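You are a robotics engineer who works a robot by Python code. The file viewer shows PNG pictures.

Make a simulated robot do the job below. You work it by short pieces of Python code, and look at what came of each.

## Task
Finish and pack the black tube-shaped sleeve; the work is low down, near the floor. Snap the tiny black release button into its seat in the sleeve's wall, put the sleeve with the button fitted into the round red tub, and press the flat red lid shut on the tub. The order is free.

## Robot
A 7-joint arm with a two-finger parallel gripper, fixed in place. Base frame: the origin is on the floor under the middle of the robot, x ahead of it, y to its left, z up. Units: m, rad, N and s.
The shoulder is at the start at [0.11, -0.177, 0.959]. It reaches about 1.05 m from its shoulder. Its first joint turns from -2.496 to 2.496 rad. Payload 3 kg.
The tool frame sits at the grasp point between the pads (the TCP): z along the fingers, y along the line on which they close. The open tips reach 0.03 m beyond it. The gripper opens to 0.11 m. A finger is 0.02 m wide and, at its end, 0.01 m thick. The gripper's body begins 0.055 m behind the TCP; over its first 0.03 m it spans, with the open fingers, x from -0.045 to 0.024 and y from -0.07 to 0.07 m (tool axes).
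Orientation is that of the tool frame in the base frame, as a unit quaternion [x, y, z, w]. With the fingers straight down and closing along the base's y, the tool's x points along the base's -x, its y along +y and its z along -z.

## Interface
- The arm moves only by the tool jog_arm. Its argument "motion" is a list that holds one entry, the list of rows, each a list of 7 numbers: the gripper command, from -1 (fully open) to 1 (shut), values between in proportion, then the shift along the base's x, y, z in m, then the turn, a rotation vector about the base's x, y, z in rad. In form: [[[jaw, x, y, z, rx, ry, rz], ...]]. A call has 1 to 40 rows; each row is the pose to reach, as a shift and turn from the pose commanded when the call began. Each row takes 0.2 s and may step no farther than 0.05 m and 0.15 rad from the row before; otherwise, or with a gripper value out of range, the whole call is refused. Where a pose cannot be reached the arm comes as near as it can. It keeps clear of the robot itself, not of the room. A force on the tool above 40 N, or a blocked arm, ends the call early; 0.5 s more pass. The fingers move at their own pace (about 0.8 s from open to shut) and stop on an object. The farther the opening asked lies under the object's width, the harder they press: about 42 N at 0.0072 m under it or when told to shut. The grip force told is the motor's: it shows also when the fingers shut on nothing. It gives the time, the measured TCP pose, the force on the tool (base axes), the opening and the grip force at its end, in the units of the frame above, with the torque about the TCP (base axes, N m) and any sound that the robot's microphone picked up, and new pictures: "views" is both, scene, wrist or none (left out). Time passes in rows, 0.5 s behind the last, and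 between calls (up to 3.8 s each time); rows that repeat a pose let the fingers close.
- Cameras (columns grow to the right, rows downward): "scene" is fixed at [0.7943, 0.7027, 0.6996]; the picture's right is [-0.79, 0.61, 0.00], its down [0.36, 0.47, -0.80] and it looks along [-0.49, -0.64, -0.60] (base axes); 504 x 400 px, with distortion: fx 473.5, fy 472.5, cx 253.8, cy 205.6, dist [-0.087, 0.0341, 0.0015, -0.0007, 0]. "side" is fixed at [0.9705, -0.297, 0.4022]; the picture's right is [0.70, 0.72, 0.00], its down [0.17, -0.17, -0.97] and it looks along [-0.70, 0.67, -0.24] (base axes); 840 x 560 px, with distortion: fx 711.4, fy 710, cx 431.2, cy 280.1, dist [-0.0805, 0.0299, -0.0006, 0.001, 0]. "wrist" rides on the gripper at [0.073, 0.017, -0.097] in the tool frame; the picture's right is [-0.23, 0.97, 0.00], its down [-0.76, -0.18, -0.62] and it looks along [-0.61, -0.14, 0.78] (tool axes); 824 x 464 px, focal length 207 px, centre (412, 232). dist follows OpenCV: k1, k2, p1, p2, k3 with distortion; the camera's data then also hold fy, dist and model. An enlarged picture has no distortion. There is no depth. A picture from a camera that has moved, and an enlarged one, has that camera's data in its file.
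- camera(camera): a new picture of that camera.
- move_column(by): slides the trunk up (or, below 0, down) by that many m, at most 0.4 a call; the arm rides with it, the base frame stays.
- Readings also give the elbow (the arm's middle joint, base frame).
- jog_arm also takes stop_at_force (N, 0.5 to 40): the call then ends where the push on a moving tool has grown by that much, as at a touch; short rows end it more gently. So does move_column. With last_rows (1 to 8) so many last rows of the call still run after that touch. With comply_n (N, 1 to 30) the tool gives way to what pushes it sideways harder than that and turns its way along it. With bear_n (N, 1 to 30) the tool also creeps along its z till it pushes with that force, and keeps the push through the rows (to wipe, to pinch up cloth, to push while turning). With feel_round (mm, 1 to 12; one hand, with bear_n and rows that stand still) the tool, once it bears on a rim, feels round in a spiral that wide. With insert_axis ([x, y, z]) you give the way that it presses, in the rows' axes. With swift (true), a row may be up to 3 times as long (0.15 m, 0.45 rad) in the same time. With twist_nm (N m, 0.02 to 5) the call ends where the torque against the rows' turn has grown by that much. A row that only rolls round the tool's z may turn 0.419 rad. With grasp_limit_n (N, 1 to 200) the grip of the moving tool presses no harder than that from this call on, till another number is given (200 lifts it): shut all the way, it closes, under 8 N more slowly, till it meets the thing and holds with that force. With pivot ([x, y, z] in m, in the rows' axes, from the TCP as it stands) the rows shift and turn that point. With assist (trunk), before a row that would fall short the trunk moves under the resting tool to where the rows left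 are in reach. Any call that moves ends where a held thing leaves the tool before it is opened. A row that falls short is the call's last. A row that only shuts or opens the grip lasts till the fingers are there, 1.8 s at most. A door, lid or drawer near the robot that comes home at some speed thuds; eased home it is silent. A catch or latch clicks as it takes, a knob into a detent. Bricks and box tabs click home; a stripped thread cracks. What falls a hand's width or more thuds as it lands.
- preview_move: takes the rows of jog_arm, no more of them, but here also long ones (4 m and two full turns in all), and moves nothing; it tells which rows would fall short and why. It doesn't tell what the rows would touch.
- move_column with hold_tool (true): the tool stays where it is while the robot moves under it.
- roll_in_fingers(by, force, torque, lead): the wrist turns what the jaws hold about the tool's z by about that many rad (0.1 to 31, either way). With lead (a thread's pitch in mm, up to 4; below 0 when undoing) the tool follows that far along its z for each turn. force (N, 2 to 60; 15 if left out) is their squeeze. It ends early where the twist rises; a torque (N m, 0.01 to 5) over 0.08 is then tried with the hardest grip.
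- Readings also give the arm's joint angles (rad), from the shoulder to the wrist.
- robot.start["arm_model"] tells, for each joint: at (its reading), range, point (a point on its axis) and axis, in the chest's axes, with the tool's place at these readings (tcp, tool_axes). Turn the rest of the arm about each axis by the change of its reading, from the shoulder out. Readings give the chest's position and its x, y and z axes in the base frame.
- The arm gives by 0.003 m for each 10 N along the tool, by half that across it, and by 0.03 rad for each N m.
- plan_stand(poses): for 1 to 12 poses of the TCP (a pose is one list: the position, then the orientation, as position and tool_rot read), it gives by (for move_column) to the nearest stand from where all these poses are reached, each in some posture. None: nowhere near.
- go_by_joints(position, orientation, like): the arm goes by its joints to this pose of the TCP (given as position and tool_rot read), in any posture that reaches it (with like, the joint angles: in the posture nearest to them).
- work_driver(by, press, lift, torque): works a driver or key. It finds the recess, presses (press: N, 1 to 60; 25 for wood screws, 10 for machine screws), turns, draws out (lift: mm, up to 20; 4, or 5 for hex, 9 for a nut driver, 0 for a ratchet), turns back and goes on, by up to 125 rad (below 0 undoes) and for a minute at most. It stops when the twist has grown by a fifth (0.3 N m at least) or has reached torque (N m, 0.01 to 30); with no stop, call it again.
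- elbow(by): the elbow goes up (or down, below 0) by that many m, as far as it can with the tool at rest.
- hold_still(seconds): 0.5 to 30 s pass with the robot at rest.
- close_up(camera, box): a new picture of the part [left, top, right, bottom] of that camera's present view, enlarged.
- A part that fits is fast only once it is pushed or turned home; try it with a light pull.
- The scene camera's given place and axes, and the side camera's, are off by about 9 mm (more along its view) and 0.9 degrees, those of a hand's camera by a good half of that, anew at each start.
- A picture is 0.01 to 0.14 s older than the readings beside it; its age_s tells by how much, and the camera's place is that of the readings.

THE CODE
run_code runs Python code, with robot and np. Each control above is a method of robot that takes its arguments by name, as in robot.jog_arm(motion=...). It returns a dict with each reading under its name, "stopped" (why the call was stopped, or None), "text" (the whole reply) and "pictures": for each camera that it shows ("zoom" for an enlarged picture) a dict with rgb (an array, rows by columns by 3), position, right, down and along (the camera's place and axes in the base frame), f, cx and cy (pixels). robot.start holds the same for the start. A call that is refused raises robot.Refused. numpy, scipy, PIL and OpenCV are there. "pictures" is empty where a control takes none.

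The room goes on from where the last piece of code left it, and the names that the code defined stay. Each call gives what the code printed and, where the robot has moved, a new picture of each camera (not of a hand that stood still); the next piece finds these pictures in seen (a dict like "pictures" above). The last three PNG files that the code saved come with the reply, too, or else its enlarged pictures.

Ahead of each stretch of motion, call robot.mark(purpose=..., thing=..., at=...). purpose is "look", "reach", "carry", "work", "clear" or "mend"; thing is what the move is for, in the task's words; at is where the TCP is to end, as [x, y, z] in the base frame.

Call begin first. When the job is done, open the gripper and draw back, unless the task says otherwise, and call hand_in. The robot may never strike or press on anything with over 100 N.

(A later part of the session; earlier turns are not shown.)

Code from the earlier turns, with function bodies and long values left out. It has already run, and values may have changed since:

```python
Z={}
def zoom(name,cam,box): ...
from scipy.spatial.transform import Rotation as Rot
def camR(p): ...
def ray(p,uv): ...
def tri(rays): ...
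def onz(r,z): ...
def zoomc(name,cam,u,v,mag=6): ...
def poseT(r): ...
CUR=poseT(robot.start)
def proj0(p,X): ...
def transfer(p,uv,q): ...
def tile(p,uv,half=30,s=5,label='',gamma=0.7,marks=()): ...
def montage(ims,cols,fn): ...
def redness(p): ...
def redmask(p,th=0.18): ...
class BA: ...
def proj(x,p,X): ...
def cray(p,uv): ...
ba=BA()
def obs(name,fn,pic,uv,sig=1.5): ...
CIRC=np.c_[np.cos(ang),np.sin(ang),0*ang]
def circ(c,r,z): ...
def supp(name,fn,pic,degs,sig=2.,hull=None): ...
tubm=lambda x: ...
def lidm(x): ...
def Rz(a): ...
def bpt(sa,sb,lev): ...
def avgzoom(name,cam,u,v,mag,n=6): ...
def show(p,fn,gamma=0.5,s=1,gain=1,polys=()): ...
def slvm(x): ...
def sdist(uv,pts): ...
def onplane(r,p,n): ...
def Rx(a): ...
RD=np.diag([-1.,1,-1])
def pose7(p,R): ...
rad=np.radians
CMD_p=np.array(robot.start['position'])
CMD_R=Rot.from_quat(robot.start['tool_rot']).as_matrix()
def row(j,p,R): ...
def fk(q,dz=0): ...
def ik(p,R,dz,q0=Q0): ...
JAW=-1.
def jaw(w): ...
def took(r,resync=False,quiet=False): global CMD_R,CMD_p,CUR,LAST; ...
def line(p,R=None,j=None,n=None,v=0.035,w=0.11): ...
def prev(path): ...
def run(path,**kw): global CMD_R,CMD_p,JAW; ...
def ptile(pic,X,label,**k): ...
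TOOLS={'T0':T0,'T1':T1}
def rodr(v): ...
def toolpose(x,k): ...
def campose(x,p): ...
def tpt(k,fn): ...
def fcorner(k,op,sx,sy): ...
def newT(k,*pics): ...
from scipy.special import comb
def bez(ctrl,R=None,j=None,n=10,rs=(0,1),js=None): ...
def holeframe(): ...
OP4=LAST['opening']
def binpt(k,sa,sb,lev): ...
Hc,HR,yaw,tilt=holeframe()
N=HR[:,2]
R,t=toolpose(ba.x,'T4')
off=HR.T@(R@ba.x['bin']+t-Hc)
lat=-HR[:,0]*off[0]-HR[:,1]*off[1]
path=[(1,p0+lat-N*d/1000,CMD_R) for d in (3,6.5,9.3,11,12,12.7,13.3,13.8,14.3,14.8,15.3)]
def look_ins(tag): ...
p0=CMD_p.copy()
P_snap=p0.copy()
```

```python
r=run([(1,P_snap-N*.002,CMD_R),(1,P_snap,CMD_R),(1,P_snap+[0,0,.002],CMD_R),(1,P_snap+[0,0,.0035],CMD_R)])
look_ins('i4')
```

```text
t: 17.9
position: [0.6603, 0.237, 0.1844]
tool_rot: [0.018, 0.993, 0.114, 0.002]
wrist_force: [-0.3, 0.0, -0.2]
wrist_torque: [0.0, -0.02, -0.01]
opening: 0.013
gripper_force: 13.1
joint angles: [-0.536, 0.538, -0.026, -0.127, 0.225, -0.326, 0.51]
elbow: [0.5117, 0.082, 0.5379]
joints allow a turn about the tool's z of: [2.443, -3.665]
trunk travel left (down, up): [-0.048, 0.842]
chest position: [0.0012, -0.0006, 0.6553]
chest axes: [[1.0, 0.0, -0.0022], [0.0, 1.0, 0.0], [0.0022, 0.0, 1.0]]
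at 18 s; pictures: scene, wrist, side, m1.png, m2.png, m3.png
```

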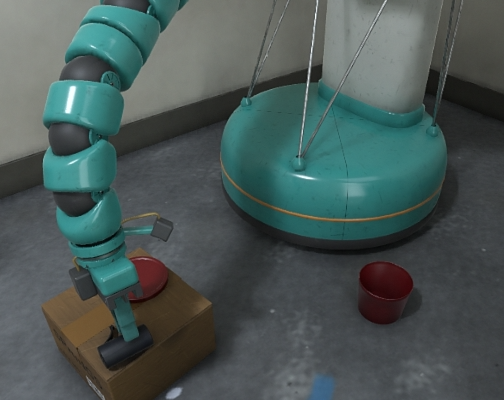

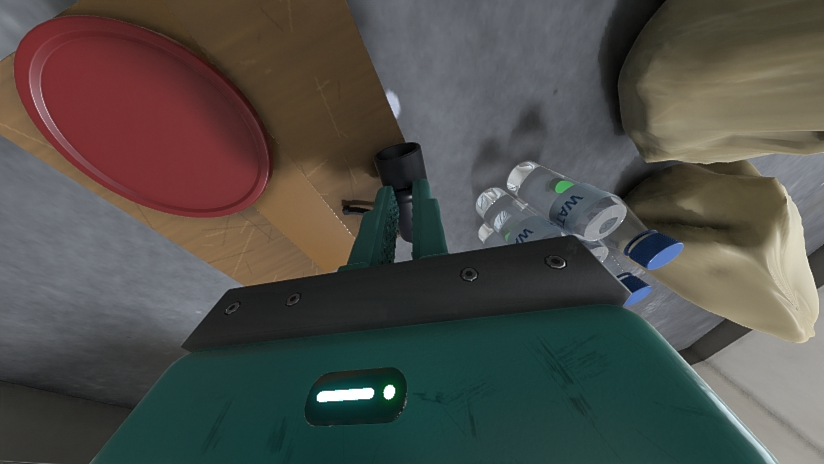

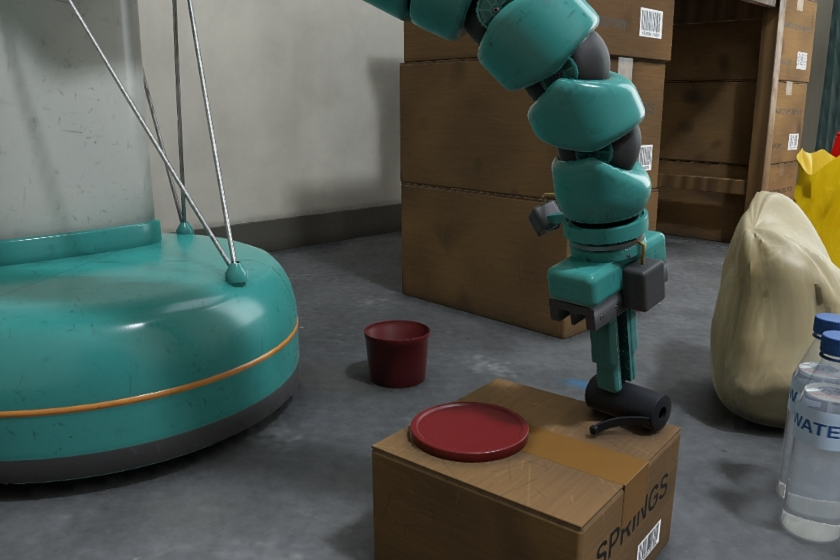

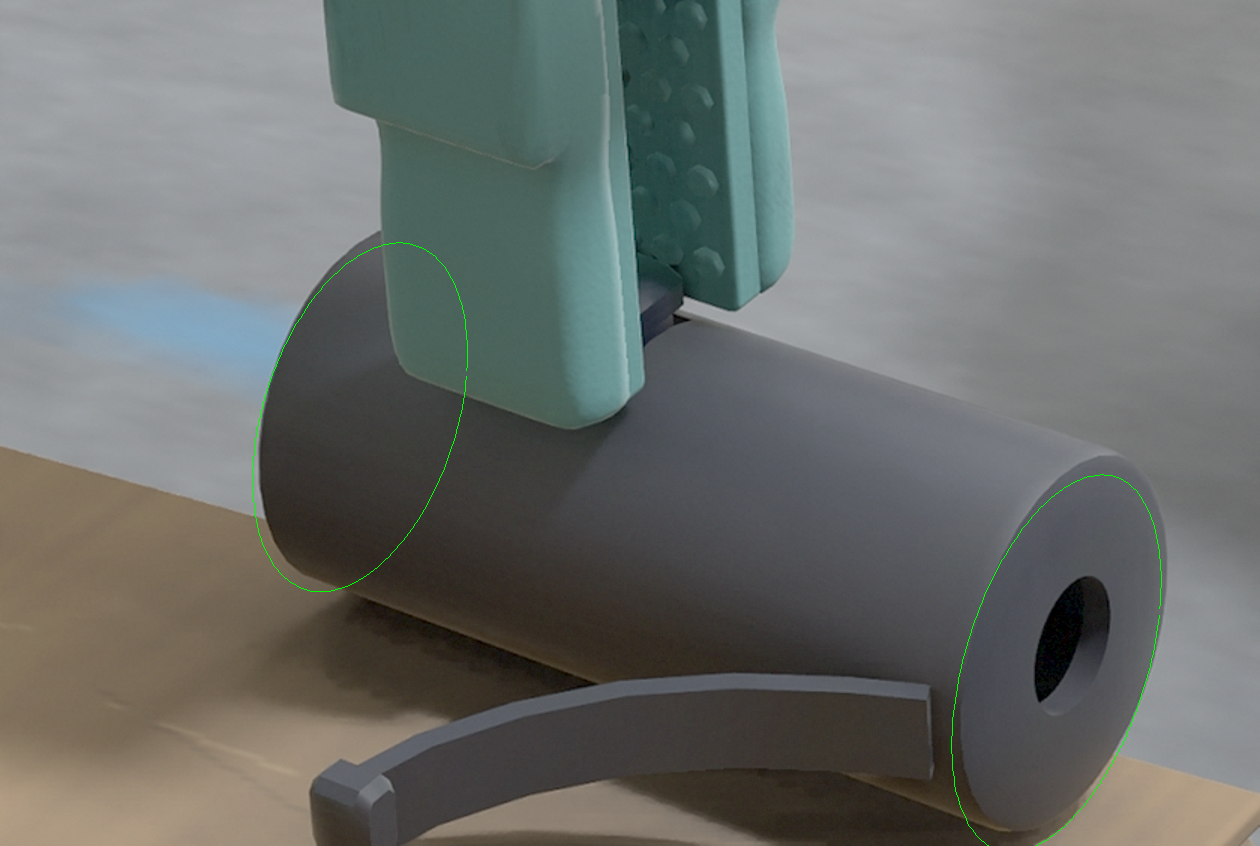

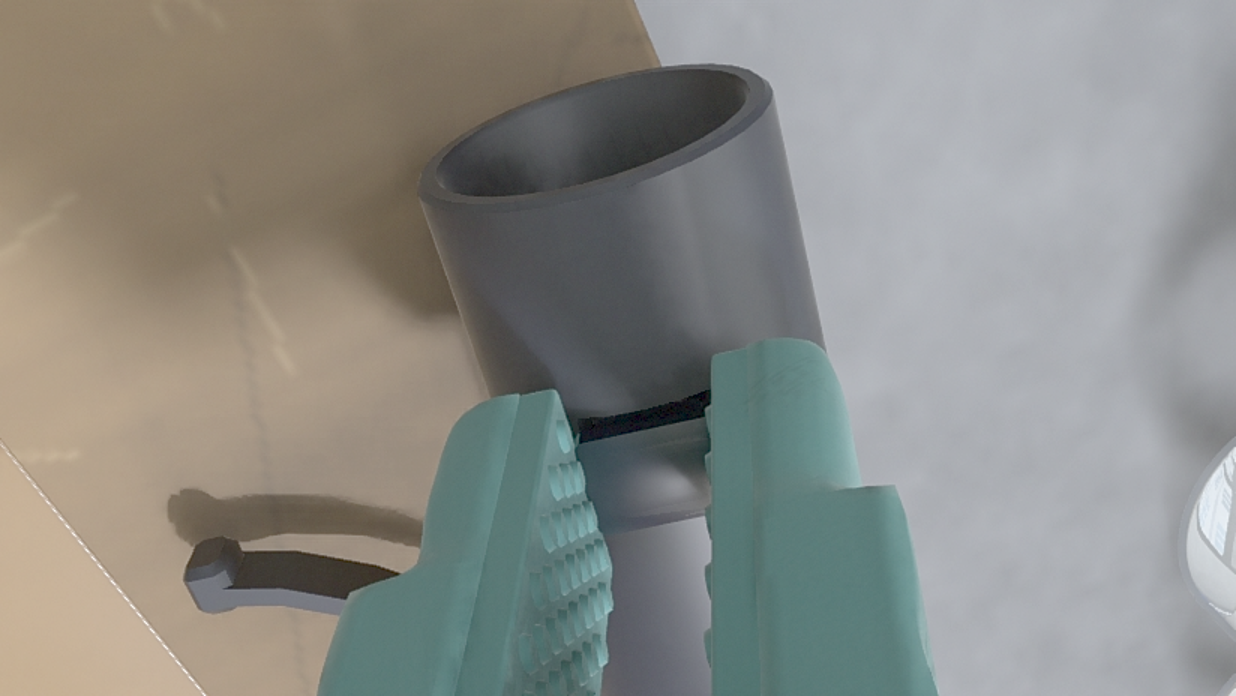

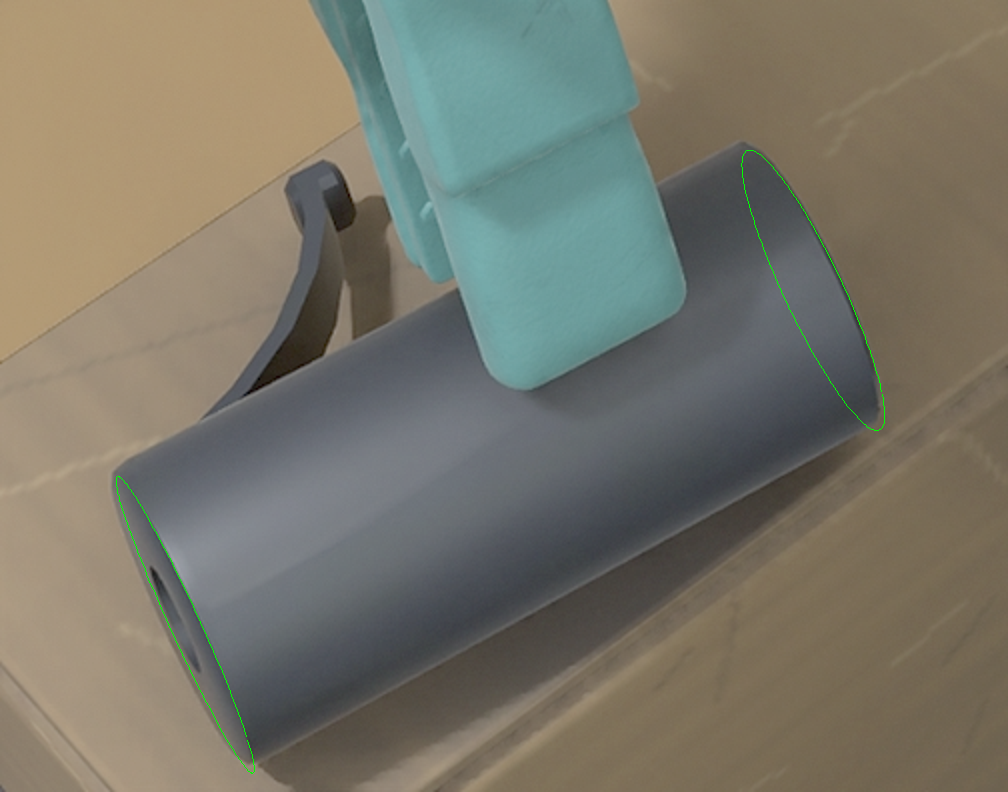

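```python
s=ba.x['slv'];Sc=np.array([s[0],s[1],ba.x['zbox'][0]+s[3]+ba.x['slvz'][0]]);ZB=ba.x['zbox'][0]
# sleeve frame: origin Sc, axes HR (x along tube, -y clip, z button)
outer=[(346,569),(398,575),(464,599),(524,639),(567,692),(593,746),(602,801)];inner=[(338,587),(388,592),(447,614),(503,651),(545,703),(571,757),(581,809)];knob=[(312,559),(346,554),(305,591),(296,593)]
def toS(uv): return HR.T@(onplane(cray(Z['hole_wrist'],np.array(uv)/2-.25),Sc+N*.004,N)-Sc)
LO=np.array([toS(u) for u in outer]);LI=np.array([toS(u) for u in inner]);KN=np.array([toS(u) for u in knob]);print(LO*1000,LI*1000,KN*1000,sep='\n')
cyl=np.concatenate([np.c_[np.full(180,e*.0356),CIRC[:,:2]*.0169] for e in (-1,1)])
kb=np.array([[x,y,z] for x in (-.003,.003) for y in (-.0565,-.051) for z in (-.004,.004)])
lev=np.r_[LO,LI];lev=np.r_[lev,lev*[1,1,-1]]
bt=np.array([[-.01+x,y,.021] for x in (-.005,.005) for y in (-.007,.007)])
SP=np.r_[cyl,kb,lev,bt]
def Rin(z): return .0408+(z-.003)*(.0464-.0408)/.066
from scipy.optimize import minimize
def fit_tub(P):
    P=P-[0,0,P[:,2].min()-.0015]
    f=lambda c:-(Rin(P[:,2])-np.hypot(P[:,0]+c[0]/1000,P[:,1]+c[1]/1000)).min()*1000
    o=minimize(f,[0.1,1],method='Nelder-Mead'); return o.x,-o.fun,P[:,2].max()
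for ph in (0,15,25,30,35,40,45,50): print(ph,fit_tub(SP@Rx(-rad(ph)).T))
```

```text
[[  0.3082 -51.4079   4.    ]
 [  1.7774 -45.6353   4.    ]
 [  5.5941 -37.8647   4.    ]
 [ 11.2768 -30.2184   4.    ]
 [ 18.403  -23.8792   4.    ]
 [ 25.5686 -19.2206   4.    ]
 [ 32.811  -16.2733   4.    ]]
[[  2.3515 -51.7883   4.    ]
 [  3.6728 -46.2309   4.    ]
 [  7.1674 -39.2349   4.    ]
 [ 12.4613 -32.0816   4.    ]
 [ 19.4919 -25.871    4.    ]
 [ 26.7012 -21.2128   4.    ]
 [ 33.6068 -18.2759   4.    ]]
[[ -1.3819 -55.3596   4.    ]
 [ -1.4771 -51.8124   4.    ]
 [  2.3564 -55.2821   4.    ]
 [  2.4678 -56.2157   4.    ]]
0 (array([-0.    , 11.3775]), np.float64(-3.454860123870841), np.float64(0.039400000000000004))
15 (array([-0.    , 10.0477]), np.float64(-2.641685484859879), np.float64(0.04049360171593109))
25 (array([-0.0002,  7.8271]), np.float64(-1.3446931704088478), np.float64(0.045900588984639126))
30 (array([0.    , 6.3168]), np.float64(-0.5048122758171958), np.float64(0.050114101615137754))
35 (array([-0.    ,  4.5346]), np.float64(0.4342319673889816), np.float64(0.054081102879133085))
40 (array([-0.    ,  2.4764]), np.float64(1.44824982743888), np.float64(0.05778167771976539))
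45 (array([0.    , 0.1308]), np.float64(2.5017800959997865), np.float64(0.06117738630992914))
50 (array([0., 0.]), np.float64(2.557731088625677), np.float64(0.06425266147496841))
at 18 s; pictures: none, as the robot has not moved
```

```python
be=rad(31.5);tS=np.array([np.sin(be),np.cos(be),0]);nS=np.array([0,0,1.])
def levgrasp(al,depth=-.0035,along=-.003):
    z=tS*np.sin(al)-nS*np.cos(al);x=-(tS*np.cos(al)+nS*np.sin(al));y=np.cross(z,x);R=np.c_[x,y,z]
    corner=np.array([.0066,-.0387,depth])+tS*along
    return corner-R@np.array([.01,0,.03]),R
def box(x,y,z,n=4): return np.array(np.meshgrid(np.linspace(*x,n),np.linspace(*y,n),np.linspace(*z,n*3))).reshape(3,-1).T
def hand(op):
    f=np.r_[box((-.01,.01),(op/2,op/2+.01),(.004,.03)),box((-.01,.01),(op/2,op/2+.015),(-.04,.004)),box((-.014,.014),(op/2,op/2+.019),(-.055,-.04))]
    return {'fing':np.r_[f,f*[1,-1,1]],'body':box((-.048,.026),(-.06,.06),(-.1,-.055)),'cam':box((.06,.1),(-.003,.037),(-.13,-.085))}
gp,gR=levgrasp(rad(27))
ScN=Sc+[.001,.0003,0]
Gp=ScN+HR@gp;GR=HR@gR;print(Gp,GR)
for k,P in hand(.014).items():
    W=P@GR.T+Gp;S=P@gR.T+gp;print(k,'over carton',W[:,2].min()-ZB,'to tube',np.hypot(S[:,1],S[:,2]).min()-.017)
TUB=ba.x['tub'].copy();print(TUB)
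def tubpose(psi,z,ph=46):
    RS=Rz(psi)@Rx(-rad(ph)); return np.array([TUB[0],TUB[1],z])+RS@gp,RS@gR
p,R=tubpose(0,.0185)
for k,P in hand(.014).items():
    W=P@R.T+p;m=W[:,2]<.082; print(k,W[:,2].min(),(Rin(W[m,2])-np.hypot(*(W[m,:2]-TUB[:2]).T)).min() if m.any() else None)
for psi in (30,50,70,90,110,130):
    path=[(0,CMD_p+[0,0,.015],CMD_R),(0,Gp+[0,0,.02],GR),(0,Gp,GR),(0,Gp+[0,0,.04],GR),(0,np.array([.45,.31,.21]),tubpose(rad(psi/2),0)[1]),(0,*tubpose(rad(psi),.125)),(0,*tubpose(rad(psi),.105)),(0,*tubpose(rad(psi),.0185))]
    print(psi,-path[-1][2][:,2],prev(path))
```

```text
[0.6723 0.1954 0.1532] [[-0.4881 -0.8338  0.258 ]
 [-0.6177  0.5389  0.5727]
 [-0.6166  0.1202 -0.7781]]
fing over carton 0.001933836185990856 to tube 0.0010646302216282856
body over carton 0.053037543276038324 to tube 0.0673460382949302
cam over carton 0.037604657913322154 to tube 0.11231119672589275
[0.2218 0.3578 0.0488 0.077  0.0409]
fing 0.03473524449336231 0.0028241605867962843
body 0.08606952236737994 None
cam 0.14659695299210038 None
30 [-0.3914  0.2036  0.8974] every row is in reach
50 [-0.4375  0.0574  0.8974] would fall short: row 5 (row 5: joint 2, 3 at its end (1 is at the shoulder); short by 0.159 m and 0.733 rad; another posture of the arm reaches the last pose; with assist the robot looks for a place from which the rows are in reach)
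70 [-0.4307 -0.0957  0.8974] would fall short: row 5, 6, 7 (row 5: joint 2, 3 at its end (1 is at the shoulder); short by 0.169 m and 0.838 rad; another posture of the arm reaches the last pose; with assist the robot looks for a place from which the rows are in reach)
90 [-0.372  -0.2372  0.8974] would fall short: row 5, 6, 7, 8 (row 5: joint 2, 3 at its end (1 is at the shoulder); short by 0.177 m and 0.942 rad; another posture of the arm reaches the last pose; with assist the robot looks for a place from which the rows are in reach)
110 [-0.2685 -0.3501  0.8974] would fall short: row 5, 6, 7, 8 (row 5: joint 2, 3 at its end (1 is at the shoulder); short by 0.177 m and 1.012 rad; another posture of the arm reaches the last pose; with assist the robot looks for a place from which the rows are in reach)
130 [-0.1325 -0.4209  0.8974] would fall short: row 5, 6, 7, 8 (row 5: joint 2, 3 at its end (1 is at the shoulder); short by 0.181 m and 1.134 rad; the last pose is in reach with the trunk moved by 0.05 m; with assist the robot looks for a place from which the rows are in reach)
at 18 s; pictures: scene, wrist, side
```

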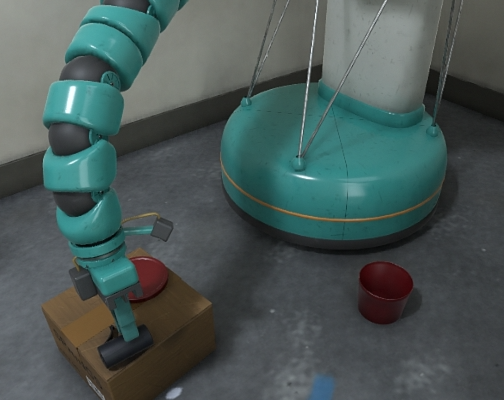

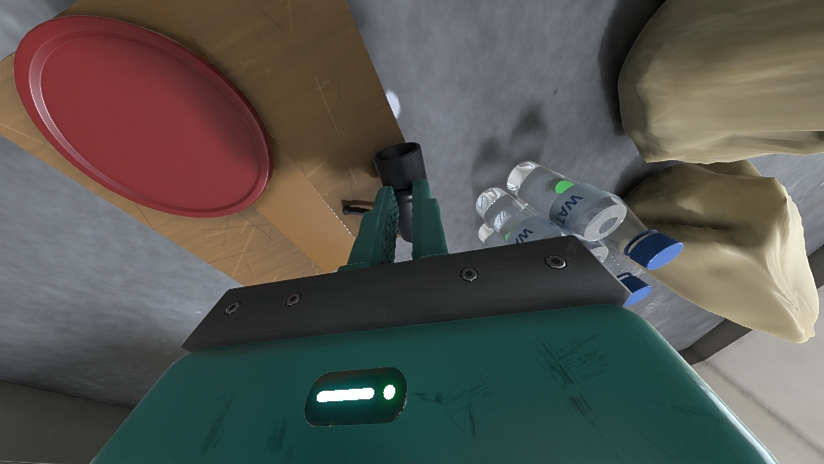

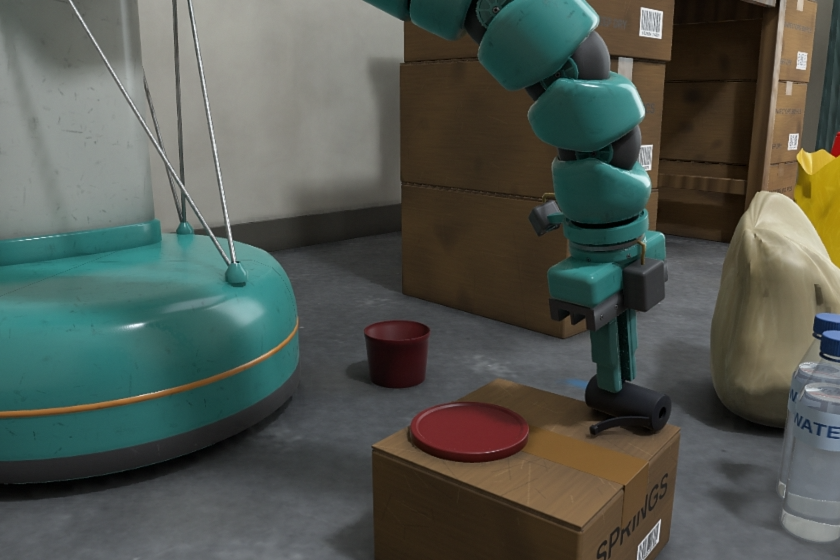

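```python
gp,gR=levgrasp(rad(27),-.003,-.0055);Gp=ScN+HR@gp;GR=HR@gR
def clear(p,R,op):
    W=np.concatenate(list(hand(op).values()))@R.T+p;S=(W-ScN)@HR
    db=np.linalg.norm(np.maximum(np.abs(S-[-.01,0,.018])-[.005,.00675,.003],0),axis=1).min()
    return np.round([(W[:,2].min()-ZB)*1000,(np.hypot(S[:,1],S[:,2]).min()-.017)*1000,db*1000,S[:,2].min()*1000],1)
print(clear(Gp,GR,.013))
sv=(CMD_p.copy(),CMD_R.copy(),JAW)
p_set=CMD_p-[0,0,.002];CMD_p=p_set;JAW=jaw(.022)
appr=-GR[:,2];pre=Gp+appr*.016
path2=bez([p_set+N*.022,pre+appr*.012+N*.012,pre],GR,jaw(.0135),n=13,rs=(.2,1),js=.5)
for j,p,R in path2: print(p,clear(p,R,.055*(1-j)))
print(max(np.linalg.norm(Rot.from_matrix(a[2]@b[2].T).as_rotvec()) for a,b in zip(path2,path2[1:])))
CMD_p,CMD_R,JAW=sv
print(prev(path2+[(0,Gp,GR)]))
```

```text
[ 2.   3.5 15.7 -3. ]
[0.6624 0.2344 0.1858] [32.1  6.2  3.9 20.5]
[0.6624 0.2328 0.1887] [35.   8.7  4.1 23.8]
[0.6624 0.2289 0.1919] [38.  11.6  6.9 27.7]
[0.6626 0.2227 0.1937] [39.2 13.9 10.1 30.3]
[0.6628 0.2152 0.1937] [38.6 15.6 11.6 31.3]
[0.6632 0.2074 0.1921] [36.6 16.4 12.4 31. ]
[0.6636 0.1997 0.1893] [34.7 19.3 14.5 29.7]
[0.6641 0.1927 0.1853] [30.8 20.8 17.  27.2]
[0.6648 0.1872 0.1804] [26.3 21.2 18.6 23.7]
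[0.6655 0.1838 0.1749] [21.5 20.5 19.9 19.4]
[0.6662 0.183  0.17  ] [17.3 18.6 19.9 15. ]
[0.6666 0.1837 0.1667] [14.8 16.5 19.3 12.1]
[0.6668 0.1841 0.1656] [14.4 15.7 18.9 11.3]
0.13370124774864484
every row is in reach
at 18 s; pictures: scene, wrist, side
```

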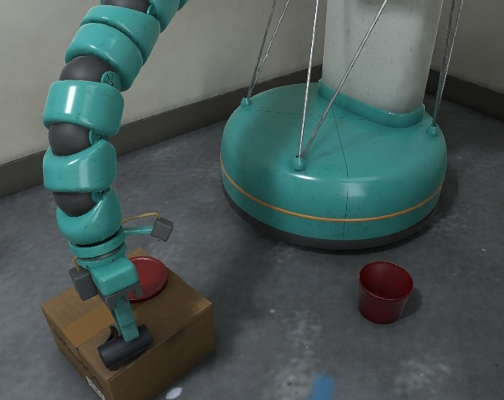

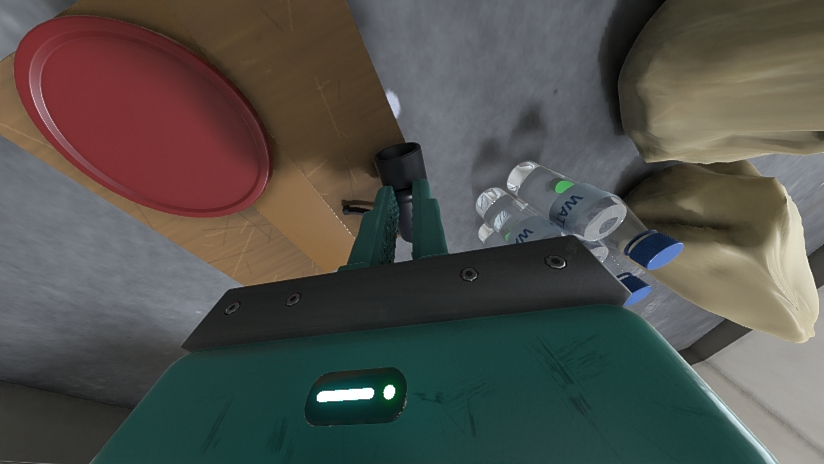

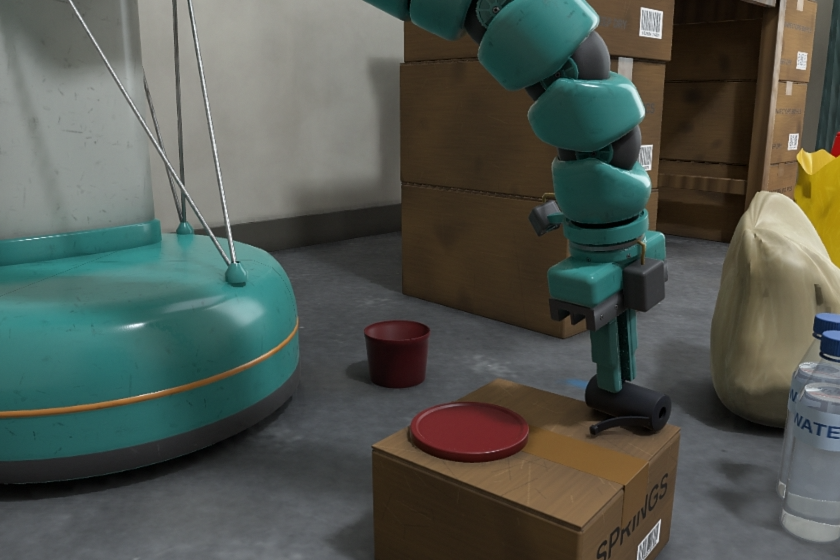

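```python
robot.mark(purpose='clear',thing='tiny black release button',at=list(p_set))
r=run([(1,p_set,CMD_R),(jaw(.023),p_set,CMD_R)])
if r['opening']>.019:
    robot.mark(purpose='reach',thing='black tube-shaped sleeve',at=list(Gp))
    r=run(bez([p_set+N*.03,pre+appr*.012+N*.012,pre],GR,jaw(.0135),n=13,rs=(.2,1),js=.5))
    zoomc('l1_side','side',622,405,mag=6);zoomc('l1_wrist','wrist',412,195,mag=5);zoomc('l1_scene','scene',124,342,mag=7)
    TOOLS['l1']=CUR.copy();Z['l1_wrist']['tk']='l1'
    polys=[P@HR.T+ScN for P in (cyl[:180],cyl[180:],LO,LI)]
    show(Z['l1_side'],'m1.png',.55,s=1.5,polys=polys);show(Z['l1_wrist'],'m2.png',.5,s=1.5,polys=polys);show(Z['l1_scene'],'m3.png',.55,s=2,polys=polys)
```

```text
t: 18.6
position: [0.6607, 0.2354, 0.1822]
tool_rot: [0.018, 0.993, 0.114, 0.002]
wrist_force: [-0.6, -0.5, 0.0]
wrist_torque: [0.02, 0.0, 0.04]
opening: 0.0228
gripper_force: 0.0
joint angles: [-0.536, 0.534, -0.024, -0.124, 0.223, -0.328, 0.511]
elbow: [0.5119, 0.0779, 0.5315]
joints allow a turn about the tool's z of: [2.443, -3.665]
trunk travel left (down, up): [-0.048, 0.842]
chest position: [0.0012, -0.0006, 0.6553]
chest axes: [[1.0, 0.0, -0.0021], [0.0, 1.0, 0.0], [0.0021, 0.0, 1.0]]
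t: 21.6
position: [0.6649, 0.1839, 0.1658]
tool_rot: [-0.433, 0.838, 0.205, 0.26]
wrist_force: [0.3, -0.3, -0.3]
wrist_torque: [-0.02, 0.02, 0.0]
opening: 0.0127
gripper_force: 0.0
joint angles: [0.442, 0.513, -0.593, -0.175, 0.775, -0.106, -0.895]
elbow: [0.4922, -0.0627, 0.4923]
joints allow a turn about the tool's z of: [4.887, -2.443]
trunk travel left (down, up): [-0.048, 0.842]
chest position: [0.0011, -0.0011, 0.6554]
chest axes: [[1.0, 0.0, -0.002], [0.0, 1.0, 0.0008], [0.002, -0.0008, 1.0]]
at 22 s; pictures: scene, wrist, side, m1.png, m2.png, m3.png
```

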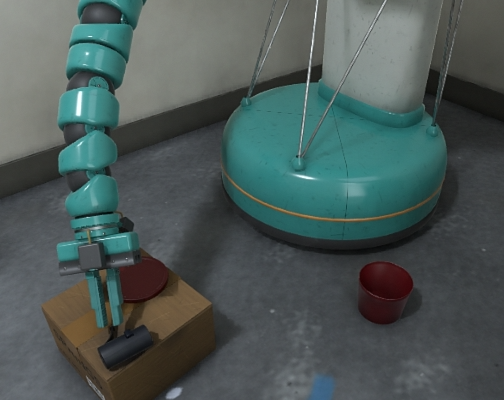

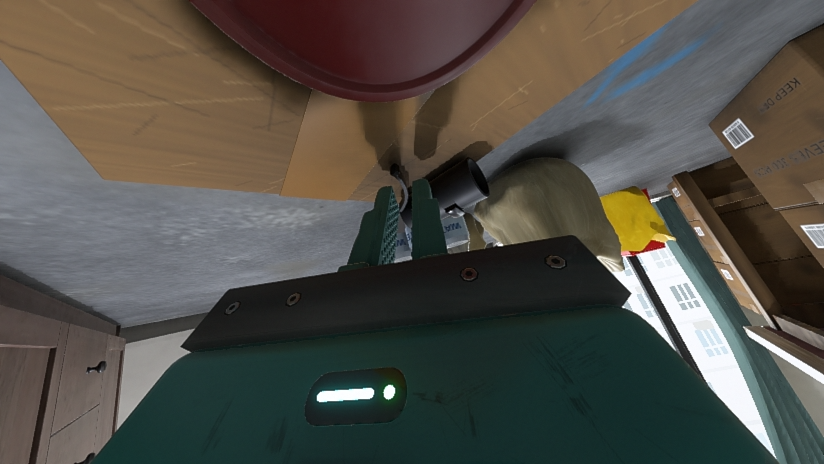

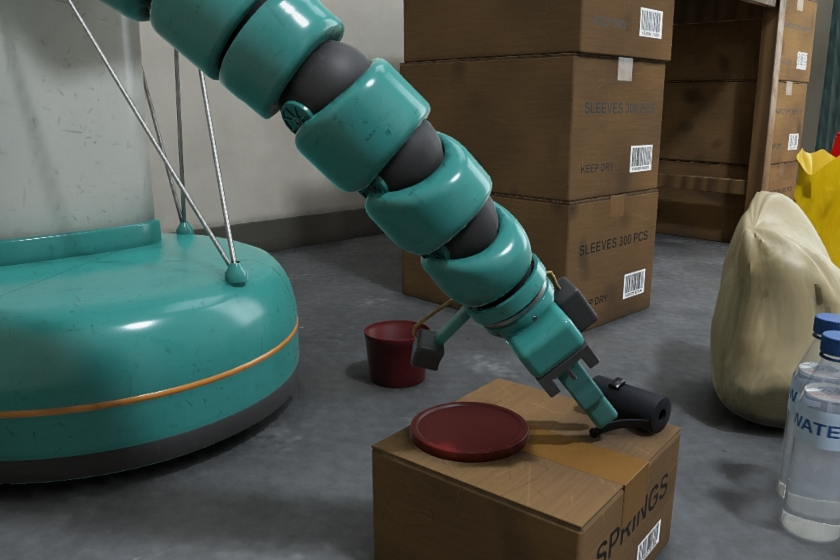

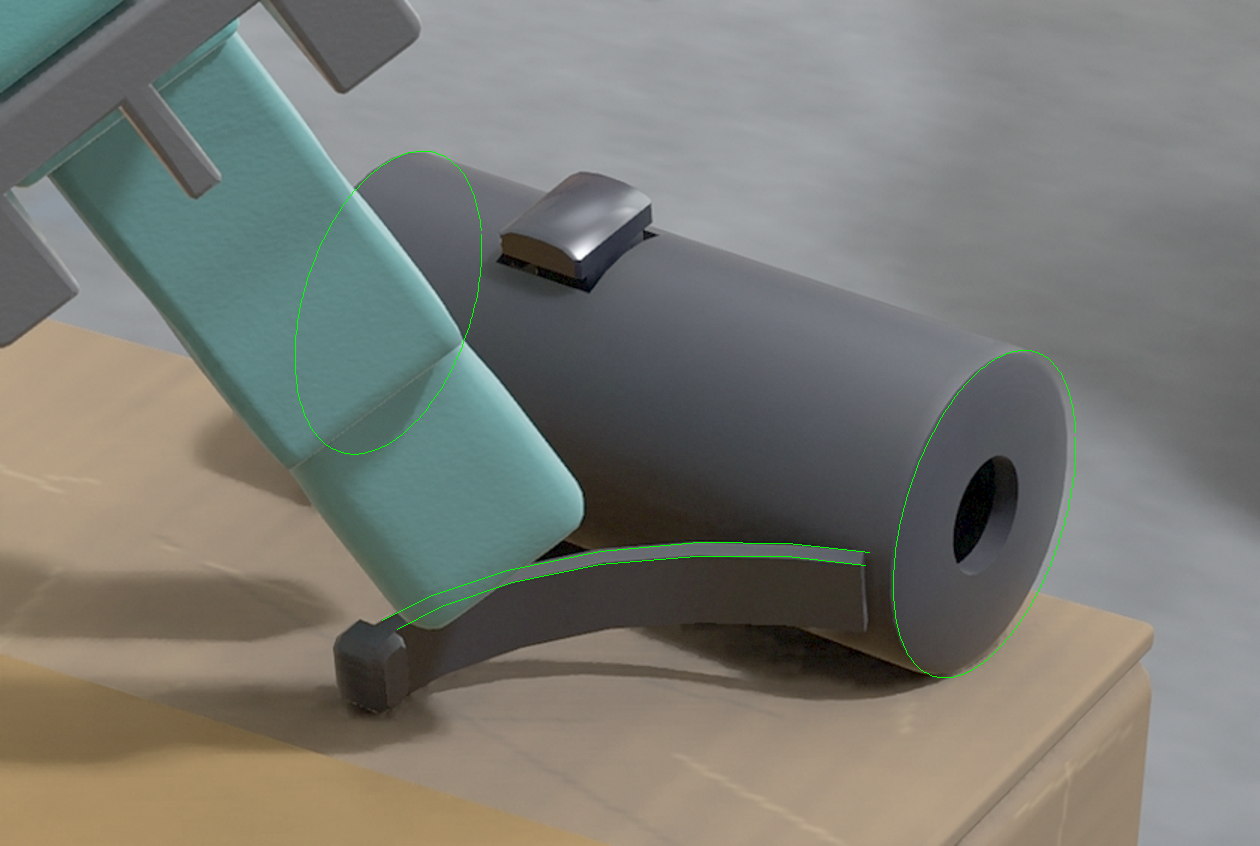

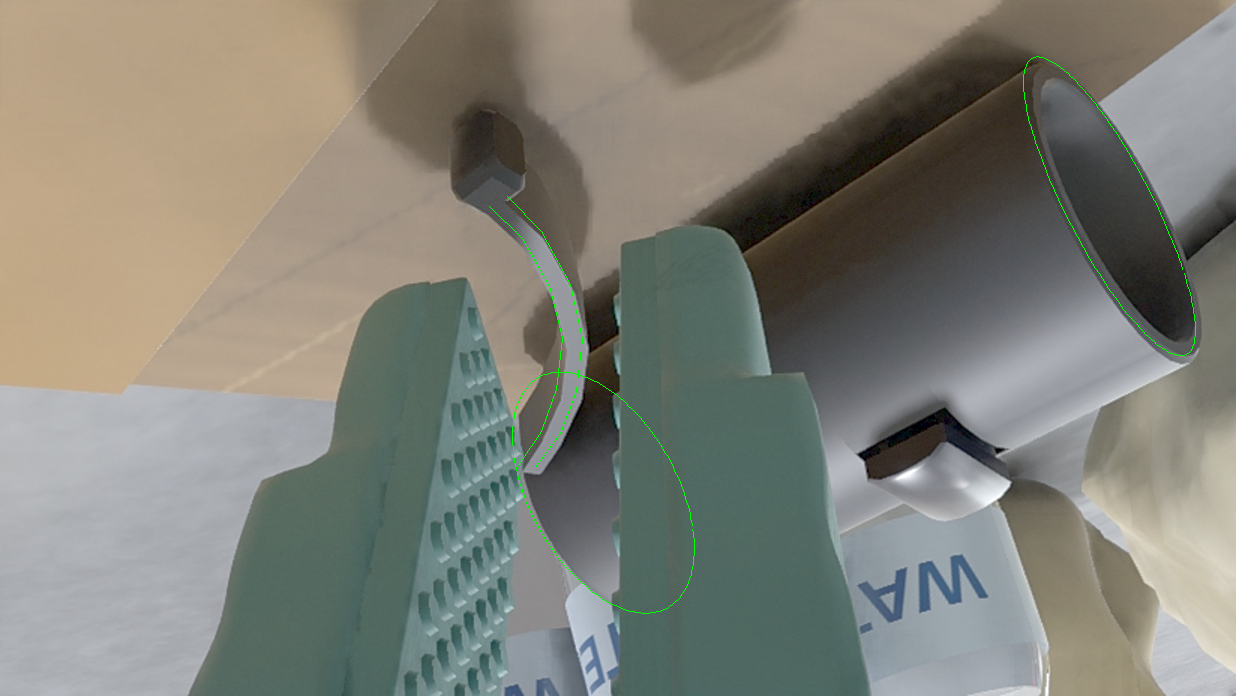

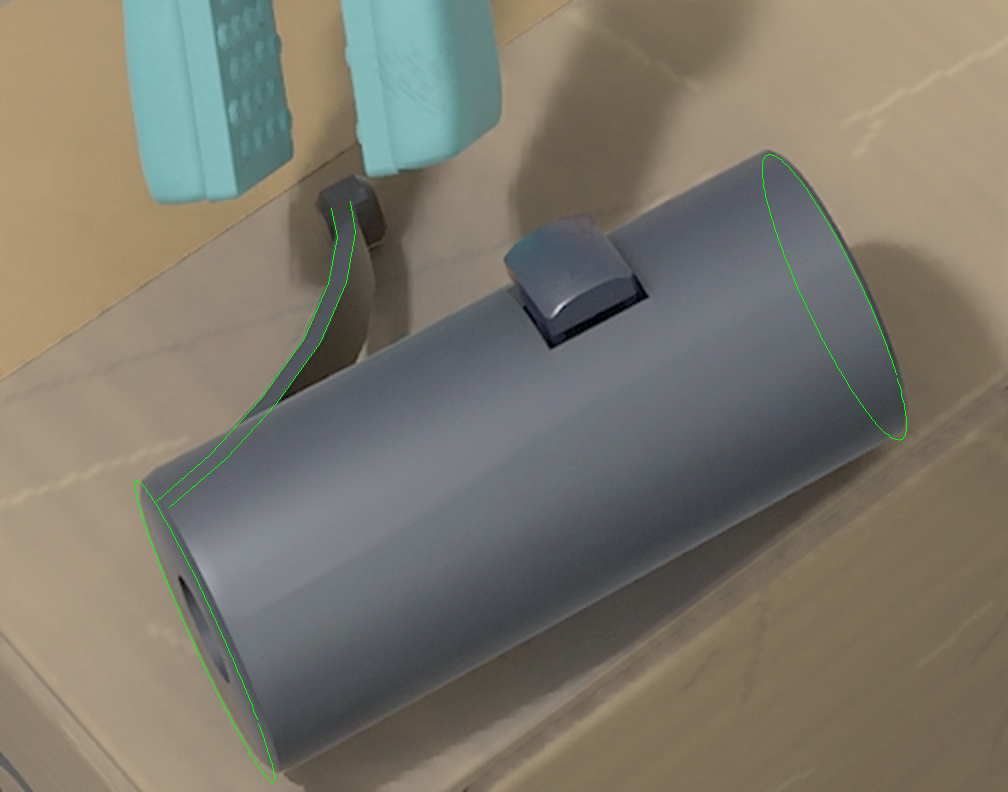

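```python
CMD_p=CMD_p-[.001,0,0]   # bookkeeping only: the pictures put the hand 1 mm short in x
path=line(Gp,GR,n=5)
r=run(path,stop_at_force=4)
if not r['stopped']:
    r=run([(1,Gp,GR)],grasp_limit_n=25)
def look_lev(t):
    zoomc(t+'_side','side',622,405,mag=6);zoomc(t+'_wrist','wrist',430,205,mag=4);zoomc(t+'_scene','scene',124,342,mag=7)
    TOOLS[t]=CUR.copy();Z[t+'_wrist']['tk']=t
    show(Z[t+'_side'],'m1.png',.55,s=1.2,polys=polys);show(Z[t+'_wrist'],'m2.png',.5,s=1.5,polys=polys);show(Z[t+'_scene'],'m3.png',.55,s=2,polys=polys)
look_lev('l2')
```

```text
t: 23.1
position: [0.6702, 0.1935, 0.1517]
tool_rot: [-0.432, 0.839, 0.206, 0.26]
wrist_force: [-1.1, 0.0, -0.5]
wrist_torque: [0.0, 0.0, -0.04]
opening: 0.0127
gripper_force: 0.0
joint angles: [0.358, 0.497, -0.532, -0.168, 0.733, -0.106, -0.909]
elbow: [0.4998, -0.0552, 0.4814]
joints allow a turn about the tool's z of: [4.887, -2.443]
trunk travel left (down, up): [-0.048, 0.842]
chest position: [0.0012, -0.0011, 0.6554]
chest axes: [[1.0, 0.0, -0.0021], [0.0, 1.0, 0.0007], [0.0021, -0.0007, 1.0]]
t: 24.2
position: [0.6704, 0.1914, 0.1522]
tool_rot: [-0.433, 0.838, 0.206, 0.261]
wrist_force: [0.3, -0.4, 1.2]
mean force: [-0.21, 0.15, 0.88]
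wrist_torque: [0.08, 0.08, 0.03]
opening: 0.0032
gripper_force: 41.5
joint angles: [0.361, 0.497, -0.534, -0.168, 0.733, -0.106, -0.911]
elbow: [0.4983, -0.055, 0.4776]
joints allow a turn about the tool's z of: [4.887, -2.443]
trunk travel left (down, up): [-0.048, 0.842]
chest position: [0.0011, -0.0011, 0.6554]
chest axes: [[1.0, 0.0, -0.002], [0.0, 1.0, 0.0008], [0.002, -0.0008, 1.0]]
at 24 s; pictures: scene, wrist, side, m1.png, m2.png, m3.png
```

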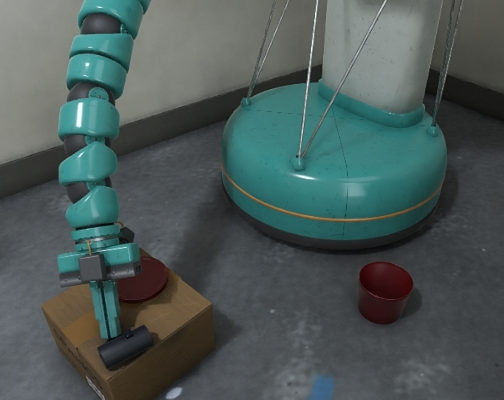

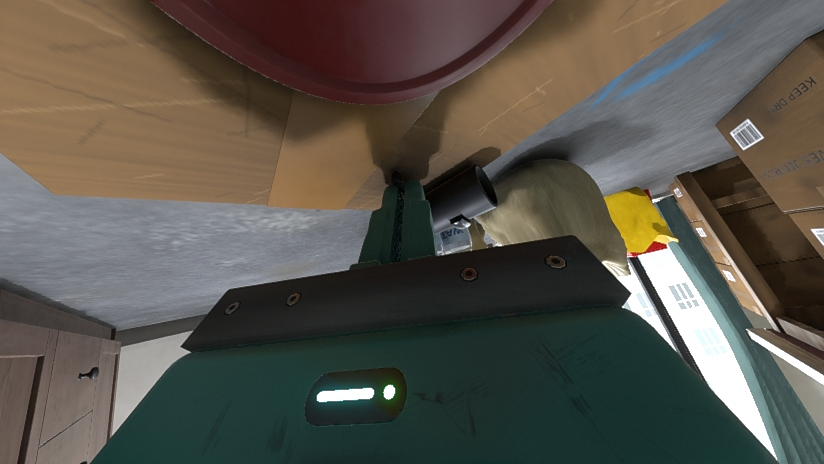

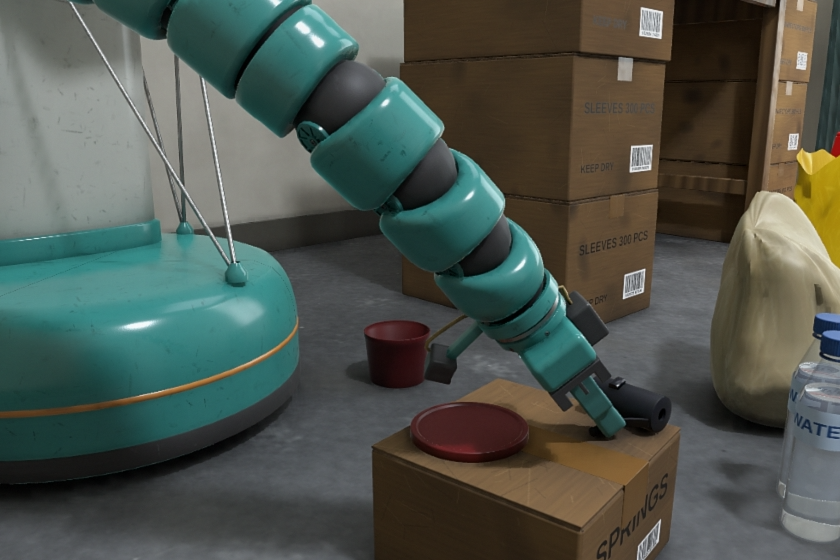

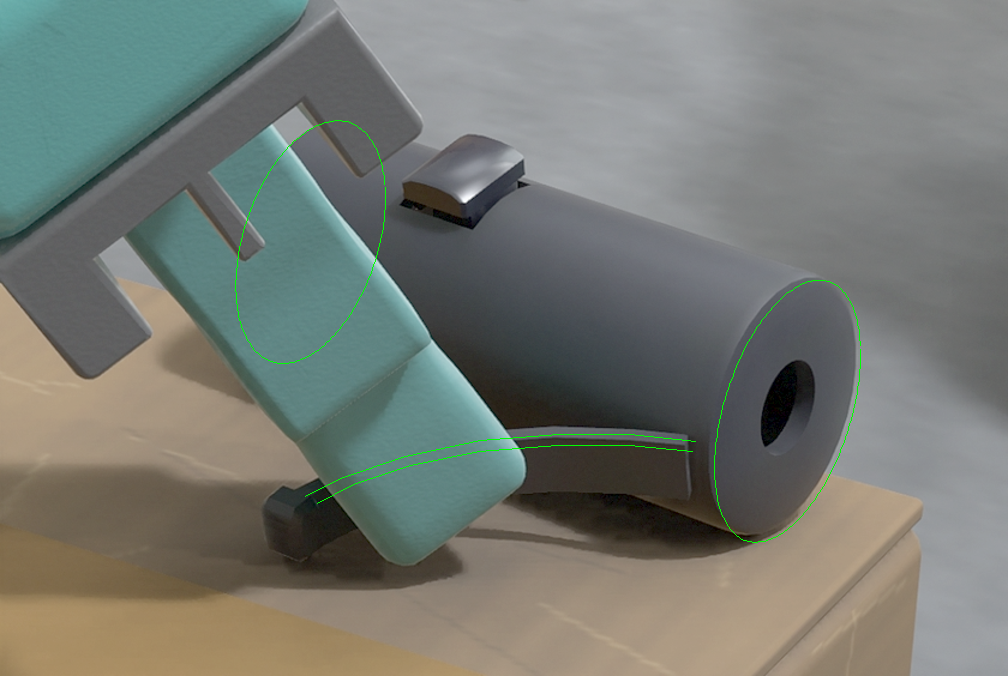

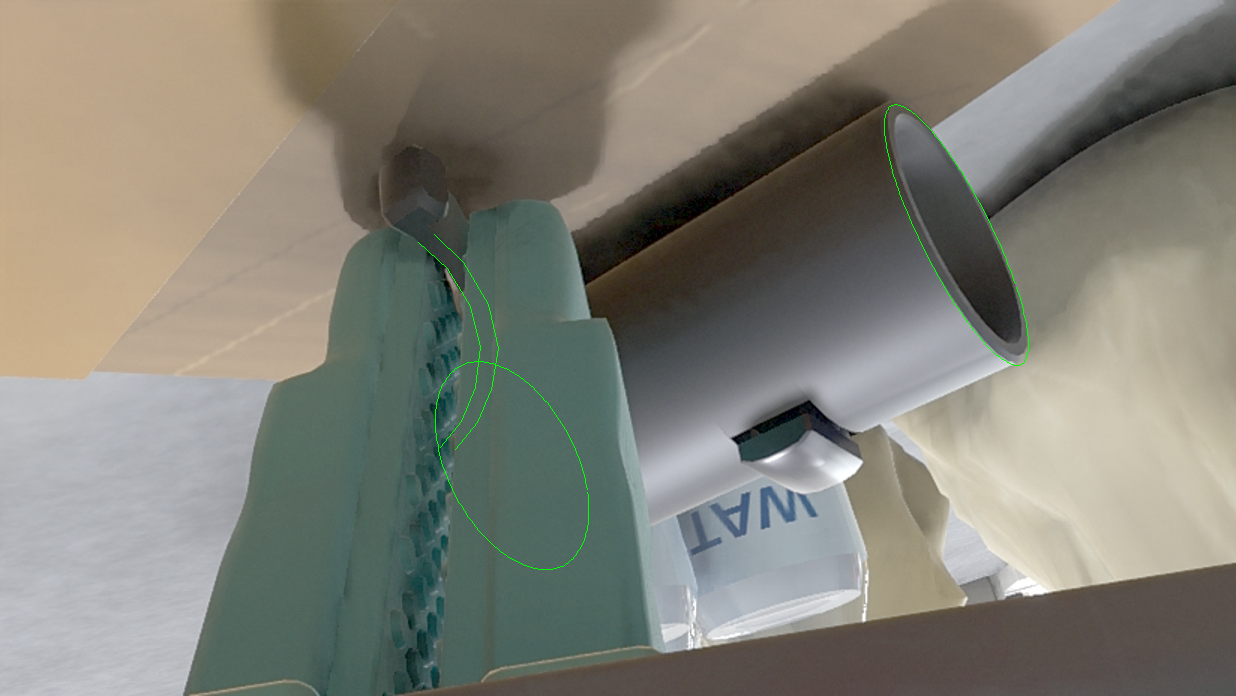

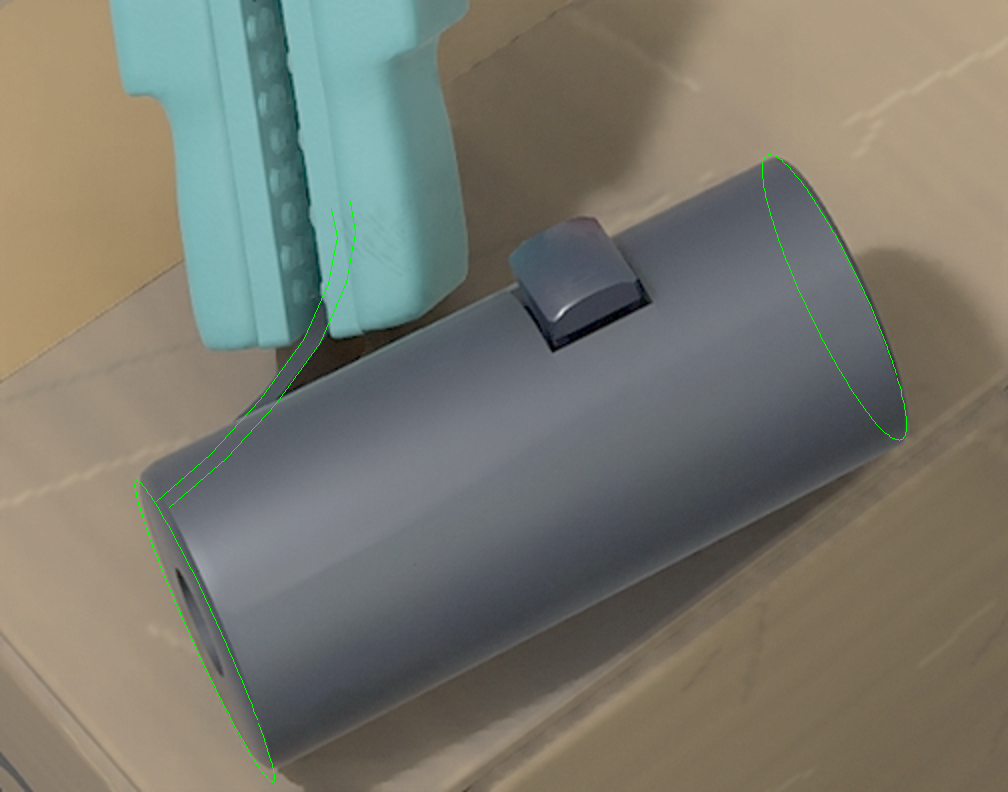

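```python
def bezpts(C,n):
    C=np.array(C,float);m=len(C)-1;u=np.linspace(0,1,400)
    P=sum(comb(m,i)*((1-u)**(m-i)*u**i)[:,None]*C[i] for i in range(m+1))
    L=np.r_[0,np.cumsum(np.linalg.norm(np.diff(P,axis=0),axis=1))];L/=L[-1];t=np.arange(1,n+1)/n;s=t*t*(3-2*t)
    return t,np.array([np.interp(s,L,P[:,k]) for k in range(3)]).T
def ease(t,a,b):
    s=np.clip((t-a)/(b-a),0,1);return s*s*(3-2*s)
def carry_sleeve(psi,n=22):
    end=np.array([TUB[0],TUB[1],.11])
    t,P=bezpts([ScN,ScN+[0,0,.09],[.58,.37,.19],[.34,.44,.16],end+[0,0,.04],end],n)
    RS=Rz(psi)@Rx(-rad(46));rv=Rot.from_matrix(RS@HR.T).as_rotvec();out=[]
    for a,p in zip(ease(t,.1,.95),P):
        R=rodr(rv*a)@HR;out.append((1,p+R@gp,R@gR))
    return out
for psi in (10,20,30,40,50,60):
    path=carry_sleeve(rad(psi));print(psi,prev(path+[(1,*tubpose(rad(psi),.06)),(1,*tubpose(rad(psi),.015))]))
for j,p,R in carry_sleeve(rad(30)):
    W=(SP-gp)@gR@R.T+p;H_=np.concatenate(list(hand(.004).values()))@R.T+p;print(p,W[:,2].min().round(3),H_[:,2].min().round(3))
```

```text
10 would fall short: row 8, 9, 10, 11, 12, 13, 14, 15, 16, 17, 18, 19, 20, 21, 22, 23, 24 (row 8: the arm would meet the robot's body; short by 0.02 m and 0.035 rad; another posture of the arm reaches the last pose; with assist the robot looks for a place from which the rows are in reach)
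20 would fall short: row 8, 9, 10, 11, 12, 13, 14, 15, 16, 17, 18, 19, 20, 21, 22, 23, 24 (row 8: the arm would meet the robot's body; short by 0.019 m and 0.035 rad; another posture of the arm reaches the last pose; with assist the robot looks for a place from which the rows are in reach)
30 would fall short: row 8, 9, 10, 11, 12, 13, 14, 15, 16, 17, 18, 19, 20, 21, 22, 23, 24 (row 8: the arm would meet the robot's body; short by 0.019 m and 0.052 rad; another posture of the arm reaches the last pose; with assist the robot looks for a place from which the rows are in reach)
40 would fall short: row 8, 9, 10, 11, 12, 13, 14, 15, 16, 17, 18, 19, 20, 21, 22, 23, 24 (row 8: the arm would meet the robot's body; short by 0.019 m and 0.052 rad; another posture of the arm reaches the last pose; with assist the robot looks for a place from which the rows are in reach)
50 would fall short: row 8, 9, 10, 11, 12, 13, 14, 15, 16, 17, 18, 19, 20, 21, 22, 23, 24 (row 8: the arm would meet the robot's body; short by 0.019 m and 0.052 rad; another posture of the arm reaches the last pose; with assist the robot looks for a place from which the rows are in reach)
60 would fall short: row 8, 9, 10, 11, 12, 13, 14, 15, 16, 17, 18, 19, 20, 21, 22, 23, 24 (row 8: the arm would meet the robot's body; short by 0.019 m and 0.052 rad; another posture of the arm reaches the last pose; with assist the robot looks for a place from which the rows are in reach)
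[0.6709 0.1933 0.1564] 0.123 0.125
[0.6701 0.1943 0.1655] 0.132 0.135
[0.6665 0.1988 0.1791] 0.145 0.148
[0.6569 0.2093 0.1931] 0.158 0.162
[0.6411 0.2245 0.2034] 0.166 0.172
[0.6207 0.2417 0.2101] 0.17 0.179
[0.5964 0.2595 0.2141] 0.171 0.183
[0.5691 0.2773 0.2164] 0.169 0.185
[0.5392 0.2943 0.2173] 0.166 0.185
[0.5073 0.3101 0.2172] 0.163 0.184
[0.4739 0.3243 0.2162] 0.158 0.183
[0.4397 0.3365 0.2145] 0.153 0.181
[0.4055 0.3463 0.2121] 0.148 0.179
[0.3719 0.3535 0.209 ] 0.143 0.176
[0.3399 0.3581 0.2053] 0.137 0.173
[0.3102 0.36   0.2009] 0.132 0.168
[0.2838 0.3595 0.1958] 0.126 0.163
[0.2616 0.357  0.1898] 0.12 0.156
[0.2444 0.3532 0.1829] 0.112 0.149
[0.2335 0.3496 0.1747] 0.104 0.141
[0.2295 0.3477 0.1669] 0.096 0.133
[0.2292 0.3475 0.1637] 0.093 0.13
at 24 s; pictures: scene, wrist, side
```

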